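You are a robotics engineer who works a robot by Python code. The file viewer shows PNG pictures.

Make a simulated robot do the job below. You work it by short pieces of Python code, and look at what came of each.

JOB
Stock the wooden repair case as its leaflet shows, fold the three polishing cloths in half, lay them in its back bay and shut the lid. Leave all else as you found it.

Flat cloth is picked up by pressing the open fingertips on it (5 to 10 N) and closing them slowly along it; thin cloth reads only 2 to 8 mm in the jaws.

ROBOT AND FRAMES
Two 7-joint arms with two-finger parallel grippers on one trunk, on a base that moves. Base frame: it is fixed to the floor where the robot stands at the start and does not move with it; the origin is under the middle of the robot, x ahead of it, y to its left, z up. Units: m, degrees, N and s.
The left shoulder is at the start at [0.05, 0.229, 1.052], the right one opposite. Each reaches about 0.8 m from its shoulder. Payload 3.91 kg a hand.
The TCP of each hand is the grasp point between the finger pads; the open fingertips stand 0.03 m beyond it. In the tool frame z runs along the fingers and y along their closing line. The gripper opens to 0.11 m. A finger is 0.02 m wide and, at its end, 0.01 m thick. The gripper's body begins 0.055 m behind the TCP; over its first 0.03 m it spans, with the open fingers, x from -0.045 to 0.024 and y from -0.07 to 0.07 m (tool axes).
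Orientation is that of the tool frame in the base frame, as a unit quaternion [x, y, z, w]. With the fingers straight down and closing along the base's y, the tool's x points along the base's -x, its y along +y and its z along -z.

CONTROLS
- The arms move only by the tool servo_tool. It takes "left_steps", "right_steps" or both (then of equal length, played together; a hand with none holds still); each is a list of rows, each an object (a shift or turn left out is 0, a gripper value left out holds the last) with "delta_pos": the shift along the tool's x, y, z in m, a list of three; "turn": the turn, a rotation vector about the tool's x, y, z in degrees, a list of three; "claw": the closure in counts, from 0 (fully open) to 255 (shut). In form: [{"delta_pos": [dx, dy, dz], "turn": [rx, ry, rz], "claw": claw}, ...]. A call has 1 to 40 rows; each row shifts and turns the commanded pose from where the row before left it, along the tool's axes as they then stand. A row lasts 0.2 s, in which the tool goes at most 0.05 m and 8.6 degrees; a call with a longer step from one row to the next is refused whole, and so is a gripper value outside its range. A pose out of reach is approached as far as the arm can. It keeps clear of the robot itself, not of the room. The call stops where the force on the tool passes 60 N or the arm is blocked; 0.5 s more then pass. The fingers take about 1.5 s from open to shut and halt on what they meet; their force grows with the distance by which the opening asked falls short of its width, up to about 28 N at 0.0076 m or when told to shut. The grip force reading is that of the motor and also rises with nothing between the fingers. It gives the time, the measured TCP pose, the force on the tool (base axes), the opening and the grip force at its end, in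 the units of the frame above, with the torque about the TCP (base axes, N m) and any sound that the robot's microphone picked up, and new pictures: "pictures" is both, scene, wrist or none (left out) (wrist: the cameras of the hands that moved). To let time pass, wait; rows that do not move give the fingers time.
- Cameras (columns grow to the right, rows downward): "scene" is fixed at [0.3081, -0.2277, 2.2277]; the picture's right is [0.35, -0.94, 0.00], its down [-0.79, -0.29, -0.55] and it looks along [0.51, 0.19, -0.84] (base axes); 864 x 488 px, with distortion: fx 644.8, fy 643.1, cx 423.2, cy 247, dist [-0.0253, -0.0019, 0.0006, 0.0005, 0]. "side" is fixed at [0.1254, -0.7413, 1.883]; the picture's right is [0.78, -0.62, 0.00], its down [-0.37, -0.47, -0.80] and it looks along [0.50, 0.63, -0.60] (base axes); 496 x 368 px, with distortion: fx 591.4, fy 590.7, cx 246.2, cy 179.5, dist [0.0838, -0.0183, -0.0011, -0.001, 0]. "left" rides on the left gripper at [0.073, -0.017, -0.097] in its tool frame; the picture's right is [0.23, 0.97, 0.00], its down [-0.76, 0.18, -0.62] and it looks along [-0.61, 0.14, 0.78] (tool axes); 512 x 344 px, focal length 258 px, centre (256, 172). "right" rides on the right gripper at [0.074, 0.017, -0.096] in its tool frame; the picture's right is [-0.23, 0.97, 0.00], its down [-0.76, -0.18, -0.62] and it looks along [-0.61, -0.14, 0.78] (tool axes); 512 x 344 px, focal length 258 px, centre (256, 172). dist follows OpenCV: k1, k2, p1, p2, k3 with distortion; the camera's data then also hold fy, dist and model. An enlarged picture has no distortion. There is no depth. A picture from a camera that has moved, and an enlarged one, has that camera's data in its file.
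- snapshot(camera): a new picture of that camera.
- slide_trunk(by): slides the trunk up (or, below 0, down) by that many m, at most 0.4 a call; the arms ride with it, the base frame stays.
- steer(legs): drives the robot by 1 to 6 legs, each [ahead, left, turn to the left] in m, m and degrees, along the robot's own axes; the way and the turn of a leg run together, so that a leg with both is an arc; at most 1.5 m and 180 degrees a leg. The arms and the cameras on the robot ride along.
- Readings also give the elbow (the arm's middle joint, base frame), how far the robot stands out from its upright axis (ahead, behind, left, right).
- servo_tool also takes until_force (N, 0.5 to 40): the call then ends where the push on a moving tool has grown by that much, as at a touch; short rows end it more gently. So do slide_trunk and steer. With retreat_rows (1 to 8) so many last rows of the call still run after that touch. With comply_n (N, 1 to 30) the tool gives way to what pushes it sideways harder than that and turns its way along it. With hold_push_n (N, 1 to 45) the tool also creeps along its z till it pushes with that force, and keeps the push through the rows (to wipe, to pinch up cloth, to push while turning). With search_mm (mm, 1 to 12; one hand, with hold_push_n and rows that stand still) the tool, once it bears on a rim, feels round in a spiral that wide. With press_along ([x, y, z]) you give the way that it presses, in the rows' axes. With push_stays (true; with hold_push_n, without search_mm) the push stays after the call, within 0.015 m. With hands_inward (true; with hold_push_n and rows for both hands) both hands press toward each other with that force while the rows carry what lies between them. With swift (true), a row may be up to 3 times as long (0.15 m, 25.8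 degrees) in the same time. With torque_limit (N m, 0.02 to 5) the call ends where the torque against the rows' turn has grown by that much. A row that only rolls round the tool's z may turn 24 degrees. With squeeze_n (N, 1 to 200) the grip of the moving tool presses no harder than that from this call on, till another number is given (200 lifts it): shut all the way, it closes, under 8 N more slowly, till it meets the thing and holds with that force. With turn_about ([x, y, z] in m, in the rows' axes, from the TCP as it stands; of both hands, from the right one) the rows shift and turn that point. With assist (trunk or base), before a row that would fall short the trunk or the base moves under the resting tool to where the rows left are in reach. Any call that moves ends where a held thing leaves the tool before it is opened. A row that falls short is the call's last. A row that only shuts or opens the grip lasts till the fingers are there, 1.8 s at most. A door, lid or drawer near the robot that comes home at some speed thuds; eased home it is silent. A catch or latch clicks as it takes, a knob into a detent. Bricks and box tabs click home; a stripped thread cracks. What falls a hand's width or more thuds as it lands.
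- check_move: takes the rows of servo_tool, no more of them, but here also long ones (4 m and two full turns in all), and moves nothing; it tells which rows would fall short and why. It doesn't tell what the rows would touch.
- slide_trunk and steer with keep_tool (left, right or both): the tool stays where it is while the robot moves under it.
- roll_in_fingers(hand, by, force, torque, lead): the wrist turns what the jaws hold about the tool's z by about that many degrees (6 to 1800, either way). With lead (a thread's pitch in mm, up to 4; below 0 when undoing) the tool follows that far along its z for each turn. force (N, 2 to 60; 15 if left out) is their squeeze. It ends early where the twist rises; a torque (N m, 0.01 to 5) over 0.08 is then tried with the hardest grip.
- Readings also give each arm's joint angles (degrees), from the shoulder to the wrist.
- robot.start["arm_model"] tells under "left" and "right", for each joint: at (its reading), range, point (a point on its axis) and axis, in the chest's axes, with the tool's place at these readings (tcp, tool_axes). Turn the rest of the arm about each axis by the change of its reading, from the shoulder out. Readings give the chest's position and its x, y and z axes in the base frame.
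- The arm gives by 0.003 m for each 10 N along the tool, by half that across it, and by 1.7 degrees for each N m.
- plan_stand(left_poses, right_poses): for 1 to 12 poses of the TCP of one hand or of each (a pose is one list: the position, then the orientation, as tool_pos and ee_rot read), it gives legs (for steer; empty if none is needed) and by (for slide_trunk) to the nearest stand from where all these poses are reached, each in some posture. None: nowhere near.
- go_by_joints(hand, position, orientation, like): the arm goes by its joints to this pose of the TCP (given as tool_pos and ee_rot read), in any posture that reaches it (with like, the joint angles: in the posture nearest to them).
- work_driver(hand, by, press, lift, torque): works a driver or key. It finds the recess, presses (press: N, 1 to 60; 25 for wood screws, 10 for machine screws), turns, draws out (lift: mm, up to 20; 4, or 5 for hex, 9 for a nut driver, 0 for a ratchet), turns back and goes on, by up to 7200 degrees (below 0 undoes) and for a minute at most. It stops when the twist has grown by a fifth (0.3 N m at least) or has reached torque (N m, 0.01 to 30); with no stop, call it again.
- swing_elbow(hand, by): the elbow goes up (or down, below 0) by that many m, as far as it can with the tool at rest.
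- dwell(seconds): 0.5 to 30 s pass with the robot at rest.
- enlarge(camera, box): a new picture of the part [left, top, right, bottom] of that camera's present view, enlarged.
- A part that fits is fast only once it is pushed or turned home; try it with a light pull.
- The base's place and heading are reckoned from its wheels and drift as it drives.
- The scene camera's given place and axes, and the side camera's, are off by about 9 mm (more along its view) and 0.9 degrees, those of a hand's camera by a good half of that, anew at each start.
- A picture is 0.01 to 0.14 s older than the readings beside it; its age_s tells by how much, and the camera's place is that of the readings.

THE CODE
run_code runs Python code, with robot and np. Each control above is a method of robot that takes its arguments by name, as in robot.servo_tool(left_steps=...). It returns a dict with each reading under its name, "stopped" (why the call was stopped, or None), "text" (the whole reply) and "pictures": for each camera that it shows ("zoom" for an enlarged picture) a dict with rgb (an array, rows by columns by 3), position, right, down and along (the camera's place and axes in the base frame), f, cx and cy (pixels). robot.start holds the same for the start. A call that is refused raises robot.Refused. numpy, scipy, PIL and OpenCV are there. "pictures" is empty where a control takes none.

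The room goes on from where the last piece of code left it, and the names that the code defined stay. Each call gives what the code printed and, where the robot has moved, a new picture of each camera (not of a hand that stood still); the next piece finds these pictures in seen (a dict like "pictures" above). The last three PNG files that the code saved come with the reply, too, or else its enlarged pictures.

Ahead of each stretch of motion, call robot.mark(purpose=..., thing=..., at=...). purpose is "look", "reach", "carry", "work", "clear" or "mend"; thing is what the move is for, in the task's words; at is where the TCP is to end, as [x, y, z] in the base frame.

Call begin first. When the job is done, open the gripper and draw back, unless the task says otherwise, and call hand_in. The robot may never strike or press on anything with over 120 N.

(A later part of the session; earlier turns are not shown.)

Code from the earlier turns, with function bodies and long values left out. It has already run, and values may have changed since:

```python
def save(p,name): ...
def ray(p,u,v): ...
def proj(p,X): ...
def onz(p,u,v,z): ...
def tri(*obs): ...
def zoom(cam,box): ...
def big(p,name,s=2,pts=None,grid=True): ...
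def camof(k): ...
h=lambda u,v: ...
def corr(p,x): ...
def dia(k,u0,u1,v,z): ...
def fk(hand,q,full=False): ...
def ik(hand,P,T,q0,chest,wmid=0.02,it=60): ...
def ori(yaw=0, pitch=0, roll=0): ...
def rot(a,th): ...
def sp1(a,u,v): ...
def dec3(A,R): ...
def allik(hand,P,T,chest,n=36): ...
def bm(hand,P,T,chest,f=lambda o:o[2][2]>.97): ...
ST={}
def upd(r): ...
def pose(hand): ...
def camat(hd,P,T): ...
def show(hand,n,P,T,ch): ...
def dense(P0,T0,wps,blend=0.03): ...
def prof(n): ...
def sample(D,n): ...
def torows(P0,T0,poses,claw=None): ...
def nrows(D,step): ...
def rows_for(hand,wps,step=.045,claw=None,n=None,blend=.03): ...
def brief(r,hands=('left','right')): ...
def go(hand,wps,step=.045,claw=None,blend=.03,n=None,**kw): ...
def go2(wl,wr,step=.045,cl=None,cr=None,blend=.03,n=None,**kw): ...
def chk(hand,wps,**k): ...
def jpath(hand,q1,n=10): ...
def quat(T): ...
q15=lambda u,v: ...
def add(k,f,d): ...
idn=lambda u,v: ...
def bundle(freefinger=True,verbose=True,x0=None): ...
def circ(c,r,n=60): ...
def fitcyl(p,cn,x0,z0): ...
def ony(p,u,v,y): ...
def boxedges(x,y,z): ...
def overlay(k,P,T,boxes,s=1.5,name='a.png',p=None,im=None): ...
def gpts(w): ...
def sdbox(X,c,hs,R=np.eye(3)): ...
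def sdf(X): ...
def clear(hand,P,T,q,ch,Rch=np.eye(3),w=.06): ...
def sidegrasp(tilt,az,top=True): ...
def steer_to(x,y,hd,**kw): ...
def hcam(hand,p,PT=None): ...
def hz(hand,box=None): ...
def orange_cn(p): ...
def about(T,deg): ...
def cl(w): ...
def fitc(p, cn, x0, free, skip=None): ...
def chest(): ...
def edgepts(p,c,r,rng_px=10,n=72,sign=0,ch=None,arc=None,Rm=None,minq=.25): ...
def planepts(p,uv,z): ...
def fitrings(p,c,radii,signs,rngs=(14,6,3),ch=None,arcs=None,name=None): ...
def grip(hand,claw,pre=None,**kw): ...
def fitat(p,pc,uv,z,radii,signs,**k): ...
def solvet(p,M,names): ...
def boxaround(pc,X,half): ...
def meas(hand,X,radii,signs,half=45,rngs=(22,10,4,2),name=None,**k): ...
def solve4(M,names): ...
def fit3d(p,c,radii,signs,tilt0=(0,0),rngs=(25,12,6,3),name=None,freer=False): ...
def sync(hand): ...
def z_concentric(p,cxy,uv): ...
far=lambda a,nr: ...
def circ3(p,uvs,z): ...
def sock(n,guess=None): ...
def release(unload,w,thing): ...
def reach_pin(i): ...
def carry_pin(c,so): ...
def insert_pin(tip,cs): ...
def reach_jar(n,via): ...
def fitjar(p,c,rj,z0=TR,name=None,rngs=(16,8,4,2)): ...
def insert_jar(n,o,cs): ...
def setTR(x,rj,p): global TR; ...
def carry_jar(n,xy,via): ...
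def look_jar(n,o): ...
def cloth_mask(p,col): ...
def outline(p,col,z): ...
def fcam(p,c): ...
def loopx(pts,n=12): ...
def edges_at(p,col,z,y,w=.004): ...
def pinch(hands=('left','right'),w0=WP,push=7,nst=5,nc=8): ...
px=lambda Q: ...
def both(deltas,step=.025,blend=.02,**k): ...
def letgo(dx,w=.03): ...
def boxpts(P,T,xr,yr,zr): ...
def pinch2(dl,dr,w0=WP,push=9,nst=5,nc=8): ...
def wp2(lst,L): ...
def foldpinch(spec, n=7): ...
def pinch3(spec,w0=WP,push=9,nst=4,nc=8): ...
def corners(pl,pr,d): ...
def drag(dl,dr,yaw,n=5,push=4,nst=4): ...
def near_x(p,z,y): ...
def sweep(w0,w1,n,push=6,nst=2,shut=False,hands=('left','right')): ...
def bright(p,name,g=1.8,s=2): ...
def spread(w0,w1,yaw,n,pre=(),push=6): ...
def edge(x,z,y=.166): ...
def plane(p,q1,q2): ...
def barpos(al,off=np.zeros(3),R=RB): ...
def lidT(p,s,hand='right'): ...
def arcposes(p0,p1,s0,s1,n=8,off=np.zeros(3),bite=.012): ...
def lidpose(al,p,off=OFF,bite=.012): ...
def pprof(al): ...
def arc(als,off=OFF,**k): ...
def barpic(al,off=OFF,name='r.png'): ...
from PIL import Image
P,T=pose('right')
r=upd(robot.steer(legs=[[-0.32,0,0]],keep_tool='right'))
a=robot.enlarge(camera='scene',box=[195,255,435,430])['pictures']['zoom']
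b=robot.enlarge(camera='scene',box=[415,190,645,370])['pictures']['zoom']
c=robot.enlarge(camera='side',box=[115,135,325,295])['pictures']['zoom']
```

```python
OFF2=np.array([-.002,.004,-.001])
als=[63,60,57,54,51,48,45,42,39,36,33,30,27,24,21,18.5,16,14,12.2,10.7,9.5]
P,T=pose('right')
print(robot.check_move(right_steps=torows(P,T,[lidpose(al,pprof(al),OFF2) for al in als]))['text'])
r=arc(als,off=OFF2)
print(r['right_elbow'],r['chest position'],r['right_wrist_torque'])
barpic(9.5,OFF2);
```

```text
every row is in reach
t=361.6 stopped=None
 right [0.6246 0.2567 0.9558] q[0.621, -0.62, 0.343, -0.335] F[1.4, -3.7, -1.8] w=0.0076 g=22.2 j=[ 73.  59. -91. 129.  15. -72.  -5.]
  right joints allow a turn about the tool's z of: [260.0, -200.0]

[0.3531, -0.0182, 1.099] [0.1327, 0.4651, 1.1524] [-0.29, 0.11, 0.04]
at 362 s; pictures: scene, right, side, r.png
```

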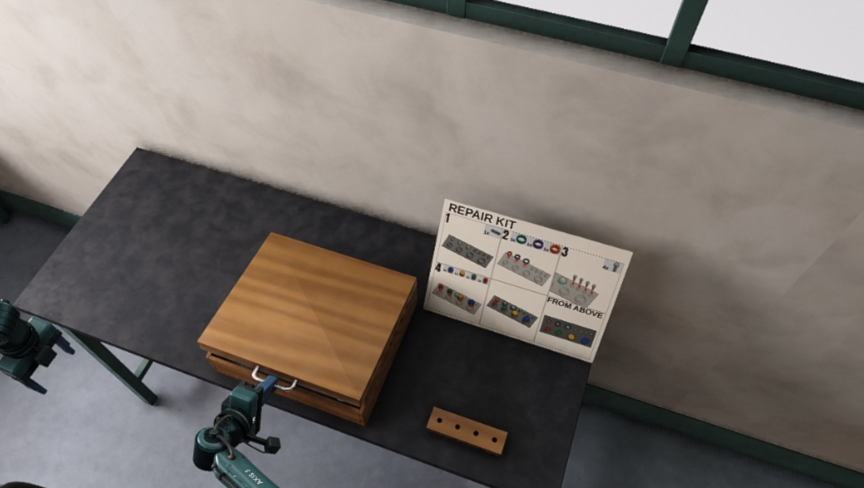

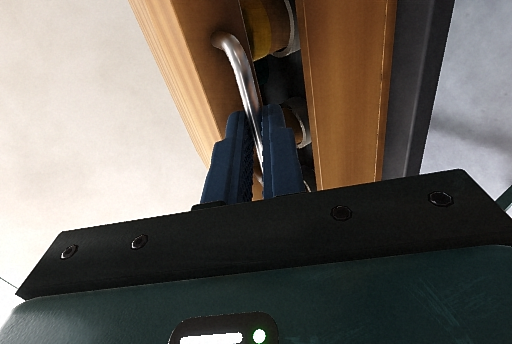

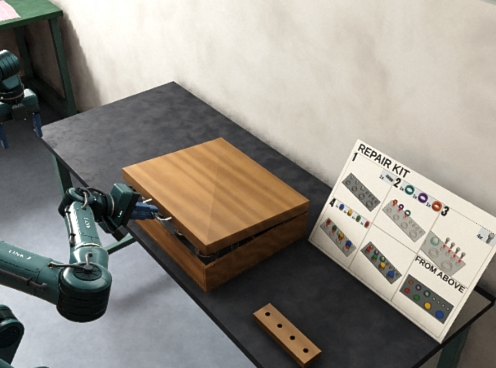

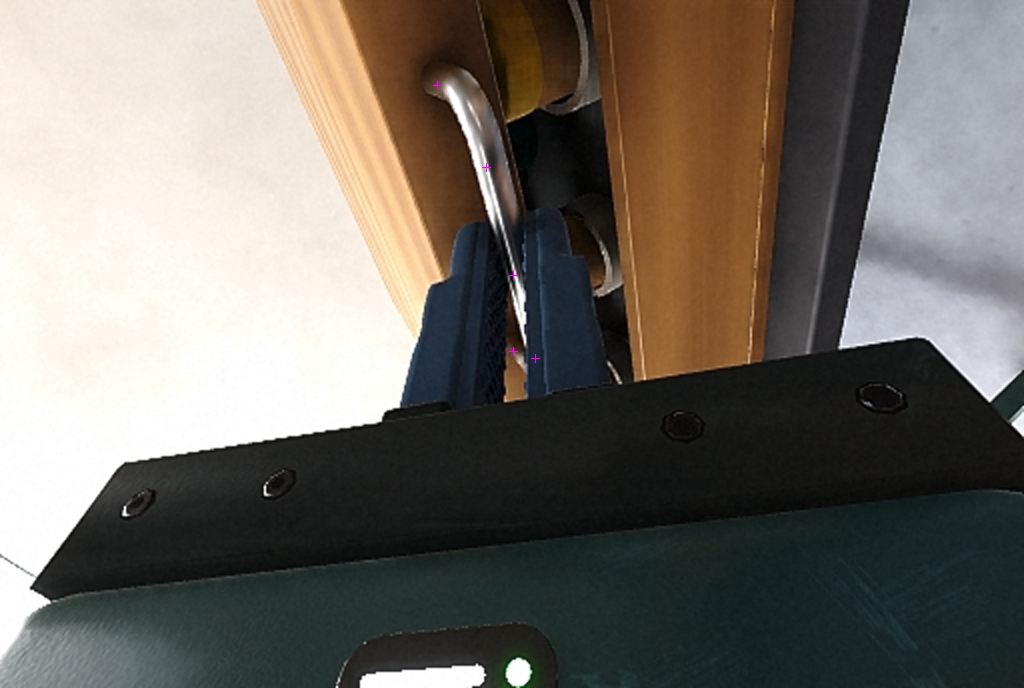

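```python
als=[8.6,7.7,6.8,5.9,5.1,4.3,3.6,3.0,2.5,2.1,1.7,1.3,0.9]
r=arc(als,off=OFF2,until_force=6)
print(r['text'])
barpic(1.9,OFF2)
c=robot.enlarge(camera='side',box=[115,135,325,295])['pictures']['zoom'];Image.fromarray(c['rgb']).save('c.png')
```

```text
t=364.4 stopped=stopped in row 11 (right hand): the force on the tool changed by as much as was asked; the commanded pose now lies on the row's line, as far along as the tool got
 right [0.6196 0.2567 0.9146] q[0.614, -0.61, 0.355, -0.353] F[0.6, -4.1, 0.1] w=0.0076 g=22.1 j=[ 66.  58. -94. 127.   2. -69.   1.]
  right joints allow a turn about the tool's z of: [260.0, -210.0]
  stopped in row 11 (right hand): the force on the tool changed by as much as was asked; the commanded pose now lies on the row's line, as far along as the tool got

time: 364.4
left_tool_pos: [0.4974, 0.6608, 1.0312]
left_ee_rot: [0.71, 0.705, 0.0, -0.002]
left_wrist_force: [0.0, -0.5, 0.5]
left_wrist_torque: [0.06, 0.01, -0.01]
left_width: 0.0799
left_grasp_force: 0.1
left_joint angles: [98.2, 54.0, -85.2, 123.5, 100.3, -97.0, -20.1]
left_elbow: [0.3791, 0.9339, 1.1819]
right_tool_pos: [0.6196, 0.2567, 0.9146]
right_ee_rot: [0.614, -0.61, 0.355, -0.353]
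right_wrist_force: [0.6, -4.1, 0.1]
right_wrist_torque: [-0.3, 0.1, 0.15]
right_width: 0.0076
right_grasp_force: 22.1
right_joint angles: [65.6, 57.9, -93.7, 126.9, 2.5, -68.9, 0.7]
right_elbow: [0.347, -0.016, 1.0759]
right joints allow a turn about the tool's z of: [260.0, -210.0]
trunk travel left (down, up): [-0.373, 0.13]
robot x, y, heading: [0.1324, 0.463, 0.0]
stands out: [0.52, 0.3, 0.53, 0.54]
chest position: [0.1324, 0.4652, 1.1524]
chest axes: [[1.0, -0.0002, 0.0], [0.0002, 1.0, 0.0004], [0.0, -0.0004, 1.0]]
stopped in row 11 (right hand): the force on the tool changed by as much as was asked; the commanded pose now lies on the row's line, as far along as the tool got
at 364 s; pictures: scene, right, side, r.png, c.png
```

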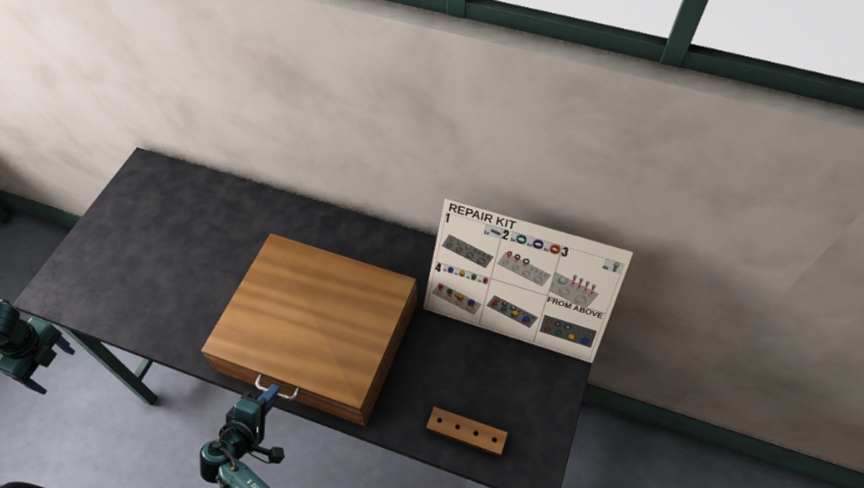

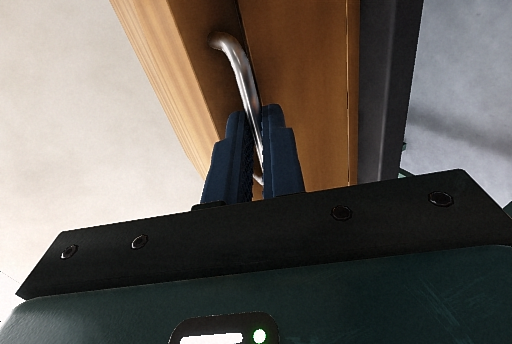

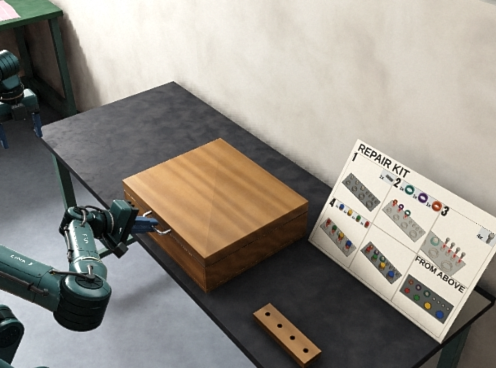

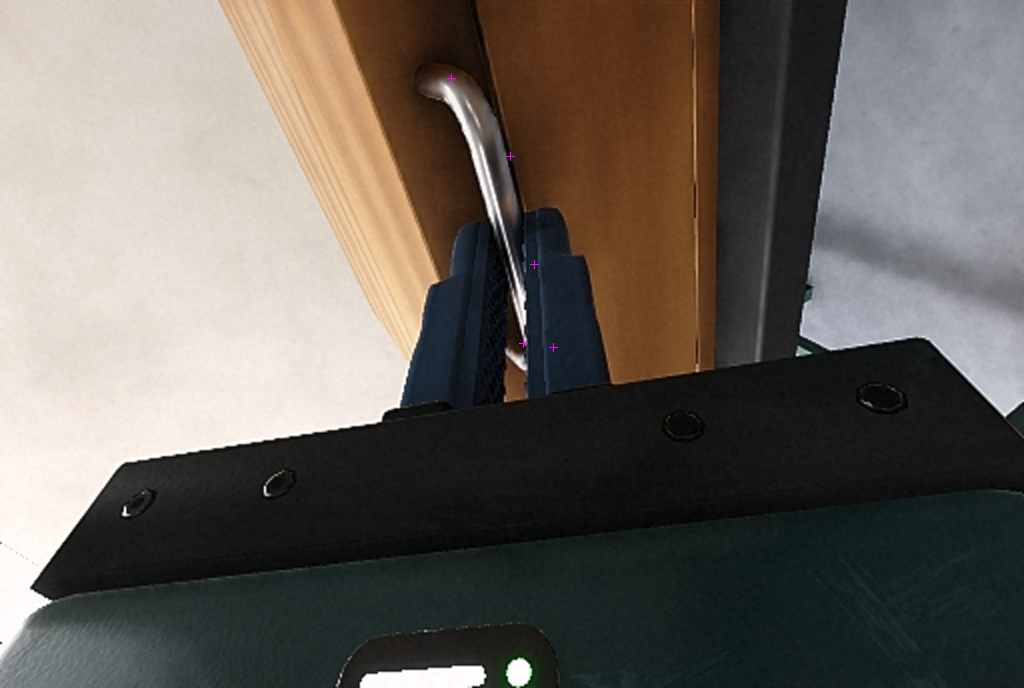

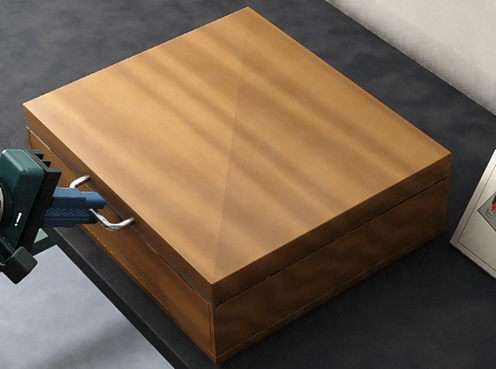

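```python
c=robot.enlarge(camera='side',box=[185,235,255,290])['pictures']['zoom'];Image.fromarray(c['rgb']).resize((992,736),Image.LANCZOS).save('a.png')
c=robot.enlarge(camera='side',box=[250,190,320,245])['pictures']['zoom'];Image.fromarray(c['rgb']).resize((992,736),Image.LANCZOS).save('b.png')
c=robot.enlarge(camera='right',box=[180,0,320,94])['pictures']['zoom']
im=np.clip((c['rgb']/255.)**.55*255,0,255).astype(np.uint8);Image.fromarray(im).resize((1024,688),Image.LANCZOS).save('c.png')
```

```text
at 364 s; pictures: a.png, b.png, c.png
```

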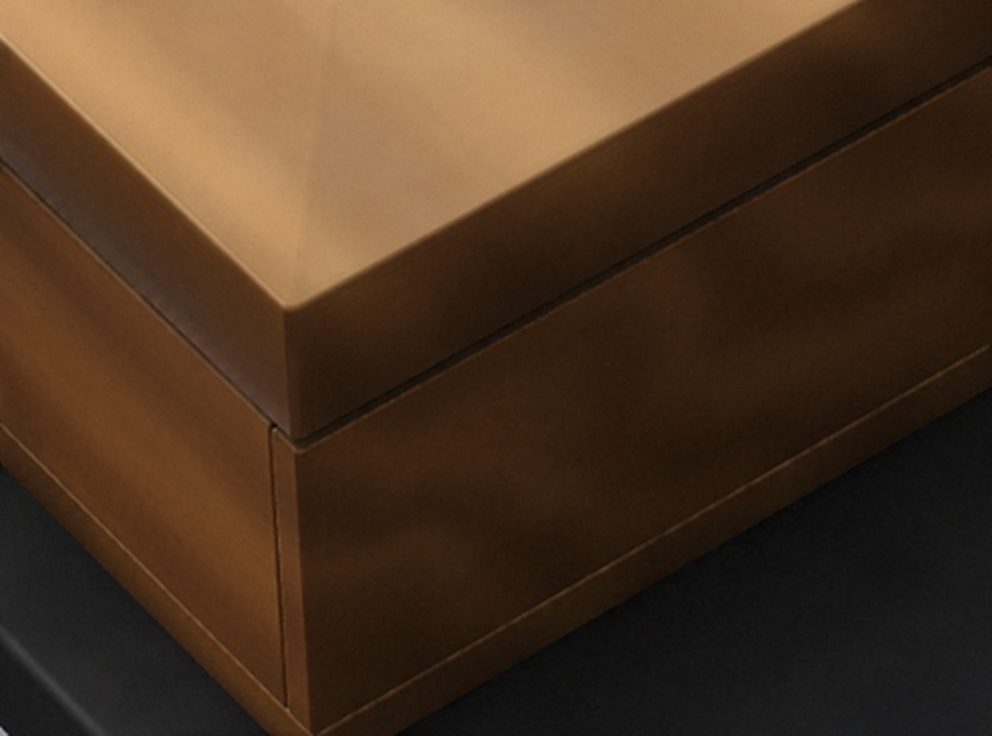

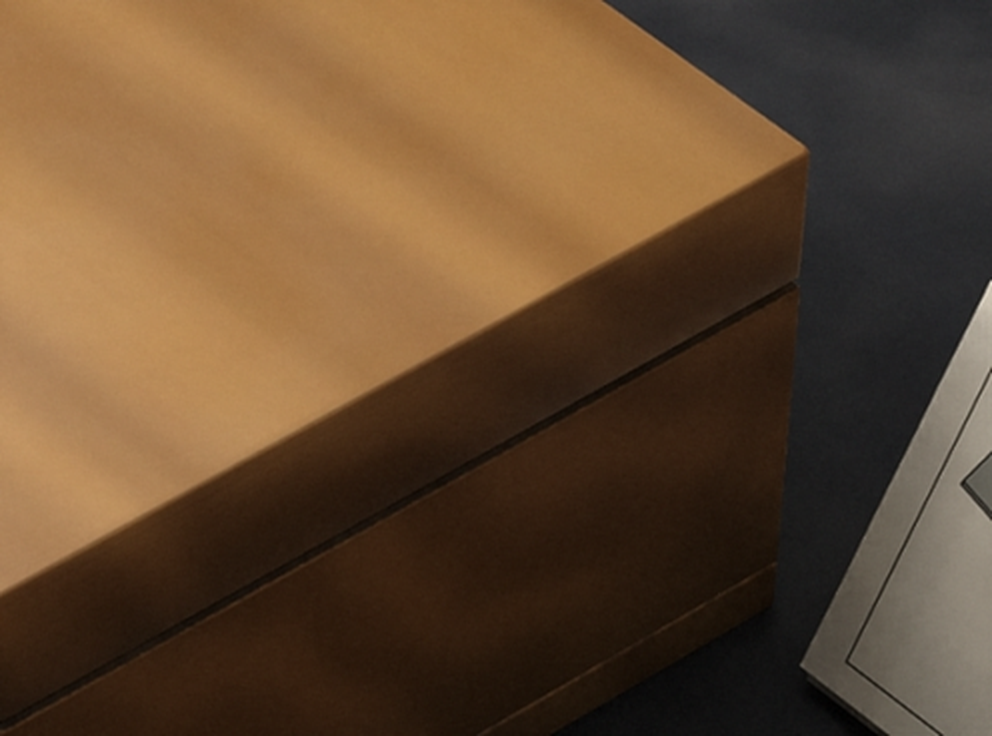

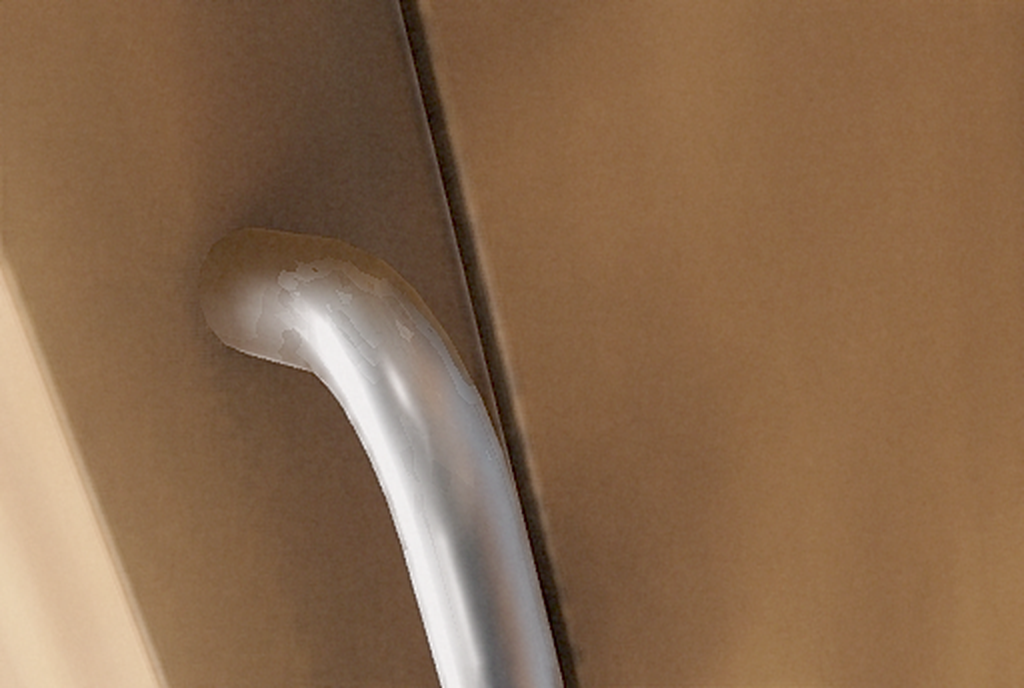

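```python
P,T=pose('right')
z=T[:,2]
wps=[(P-z*.012,T),(P-z*.03,T),(P-z*.052+[0,-.004,.002],T),(P-z*.072+[0,-.022,.015],T),(P-z*.083+[0,-.05,.035],T),(P-z*.088+[0,-.072,.052],T),(P-z*.09+[0,-.082,.06],T)]
rows=torows(P,T,wps)
cls=[cl(.022),cl(.03),cl(.05),cl(.07),cl(.08),cl(.08),cl(.08)]
for rw,c in zip(rows,cls): rw['claw']=int(c)
rows=[{'claw':int(cl(.022))}]+rows
t=robot.check_move(right_steps=rows)['text'];print(t,wps[-1][0])
if 'every row is in reach' in t:
    robot.mark(purpose='clear',thing='lid of the repair case',at=[float(v) for v in wps[-1][0]])
    r=upd(robot.servo_tool(right_steps=rows,squeeze_n=200) if False else robot.servo_tool(right_steps=rows));brief(r)
```

```text
right hand would fall short: row 6, 7, 8 (row 6: joint 4 at its end (1 is at the shoulder); short by 0.03 m and 0.0 degrees; the last pose is in reach with the trunk moved by 0.1 m; with assist the robot looks for a place from which the rows are in reach) [0.5416 0.1747 1.0195]
at 364 s; pictures: scene, side
```

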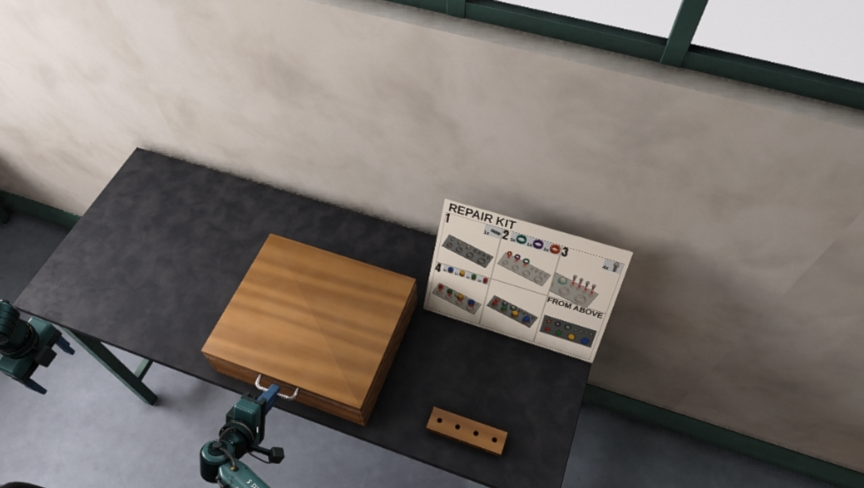

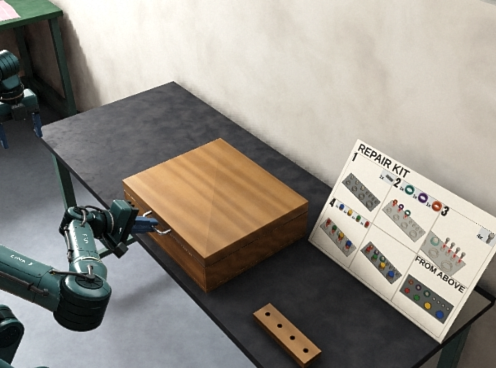

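```python
P,T=pose('right')
z=T[:,2]
def cand(end,pe):
    a=P-z*.03
    e=P+np.array(end)
    w=[(P-z*.012,T),(a,T)]
    for s in (.25,.55,.8,.95,1.):
        q=a+(e-a)*s; q[2]+=.012*np.sin(np.pi*s)*.5
        w.append((q,ori(90,pitch=60+(pe-60)*s)))
    return w
best=None
for end,pe in (([-.125,0,.01],50),([-.125,-.03,.0],50),([-.12,0,0],45),([-.12,-.03,-.02],45),([-.11,-.03,-.03],40)):
    wps=cand(end,pe);rows=torows(P,T,wps)
    cls=[cl(.022),cl(.03),cl(.05),cl(.07),cl(.08),cl(.08),cl(.08)]
    for rw,c in zip(rows,cls): rw['claw']=int(c)
    rows=[{'claw':int(cl(.022))}]+rows
    t=robot.check_move(right_steps=rows)['text'];print(end,pe,t[:120])
    if best is None and 'every row is in reach' in t: best=(rows,wps)
if best:
    rows,wps=best
    robot.mark(purpose='clear',thing='lid of the repair case',at=[float(v) for v in wps[-1][0]])
    r=upd(robot.servo_tool(right_steps=rows));brief(r)
```

```text
[-0.125, 0, 0.01] 50 right hand would fall short: row 6, 7, 8 (row 6: joint 4 at its end (1 is at the shoulder); short by 0.019 m and 2.0 deg
[-0.125, -0.03, 0.0] 50 right hand would fall short: row 6, 7, 8 (row 6: joint 4 at its end (1 is at the shoulder); short by 0.016 m and 1.0 deg
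[-0.12, 0, 0] 45 right hand would fall short: row 6, 7, 8 (row 6: joint 4 at its end (1 is at the shoulder); short by 0.007 m and 1.0 deg
[-0.12, -0.03, -0.02] 45 right hand would fall short: row 7 (row 7: joint 4 at its end (1 is at the shoulder); short by 0.007 m and 1.0 degrees; 
[-0.11, -0.03, -0.03] 40 every row is in reach
t=366.7 stopped=None
 left [0.4975 0.661  1.0313] q[0.71, 0.705, 0.001, -0.001] F[0.2, -0.3, 0.6] w=0.0799 g=0.0 j=[ 98.  54. -85. 124. 100. -97. -20.]
 right [0.51   0.2295 0.8833] q[-0.662, 0.666, -0.238, 0.248] F[0.4, -0.2, 0.5] w=0.0795 g=0.0 j=[ 63.  70. -94. 141.  20. -71.  -4.]
  right joints allow a turn about the tool's z of: [260.0, -190.0]
at 367 s; pictures: scene, right, side
```

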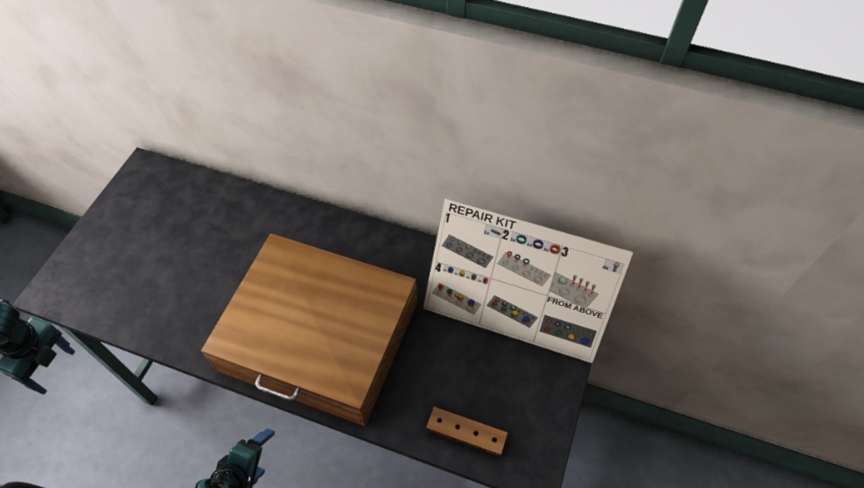

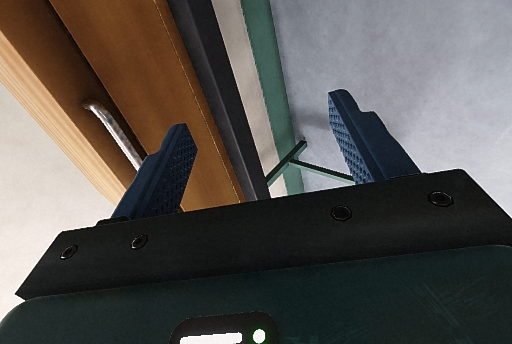

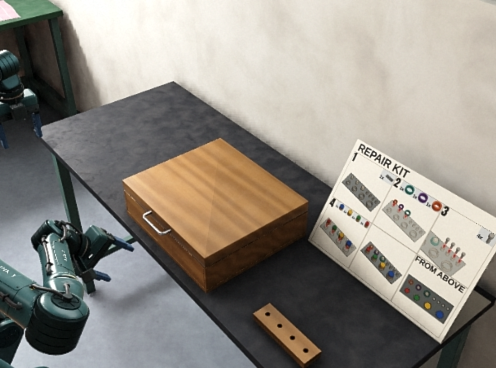

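```python
s0=robot.start['pictures']['scene']['rgb'];s1=robot.snapshot(camera='scene')['pictures']['scene']['rgb']
Image.fromarray(np.vstack([s0,s1])).save('a.png')
Image.fromarray(((s0.astype(float)+s1)/2).astype(np.uint8)[130:488,0:680]).resize((1360,716),Image.LANCZOS).save('b.png')
c=robot.enlarge(camera='side',box=[115,135,325,295])['pictures']['zoom'];Image.fromarray(c['rgb']).resize((992,736),Image.LANCZOS).save('c.png')
```

```text
at 367 s; pictures: a.png, b.png, c.png
```

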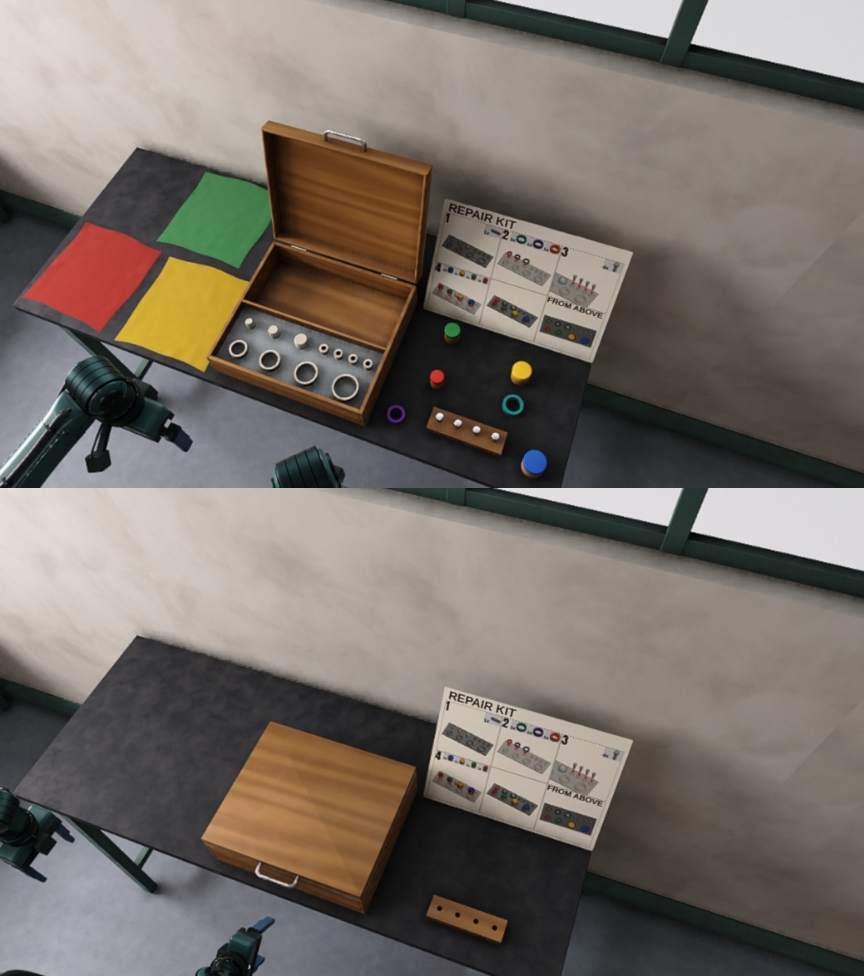

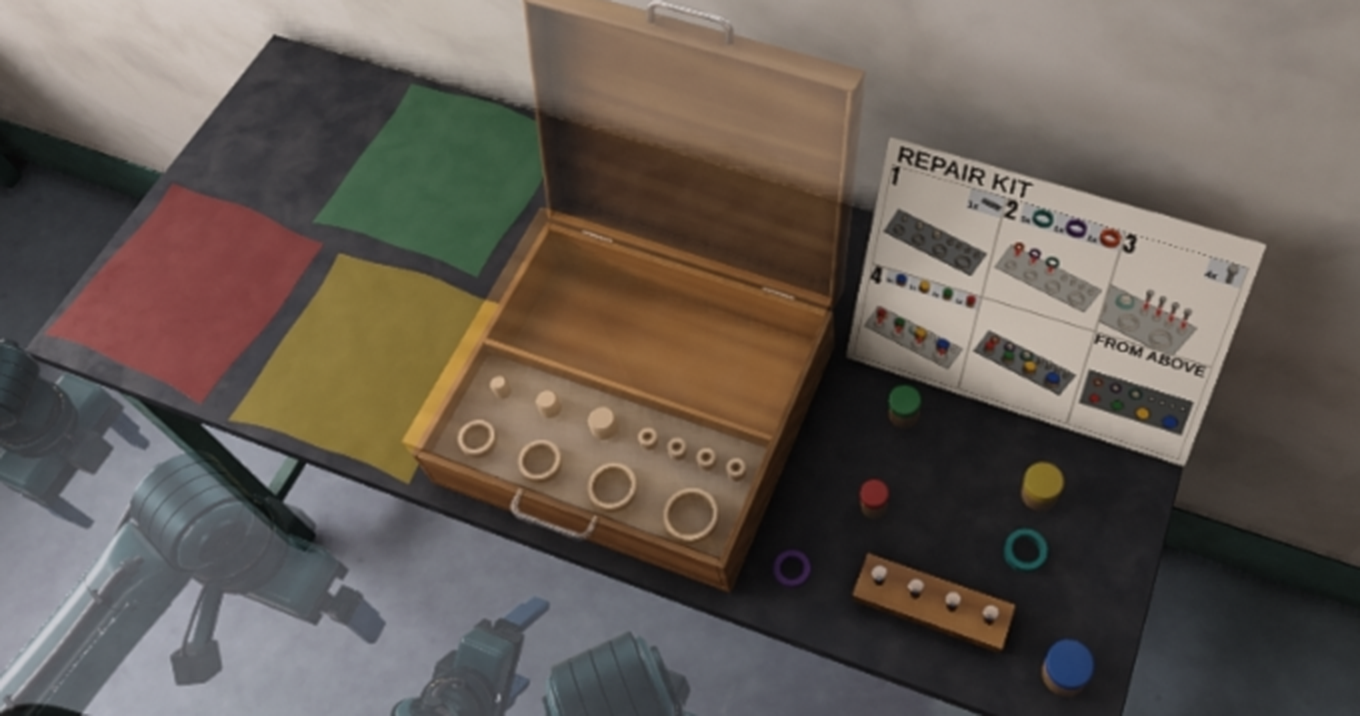

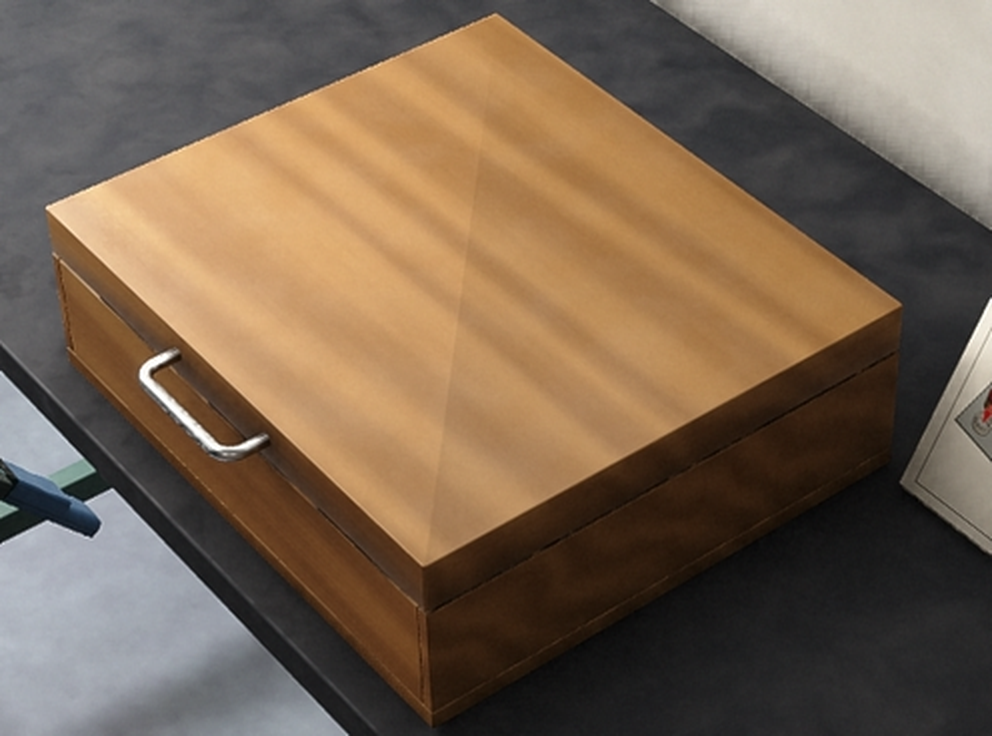

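Request:
hand_in()

```text
Handed in.
```

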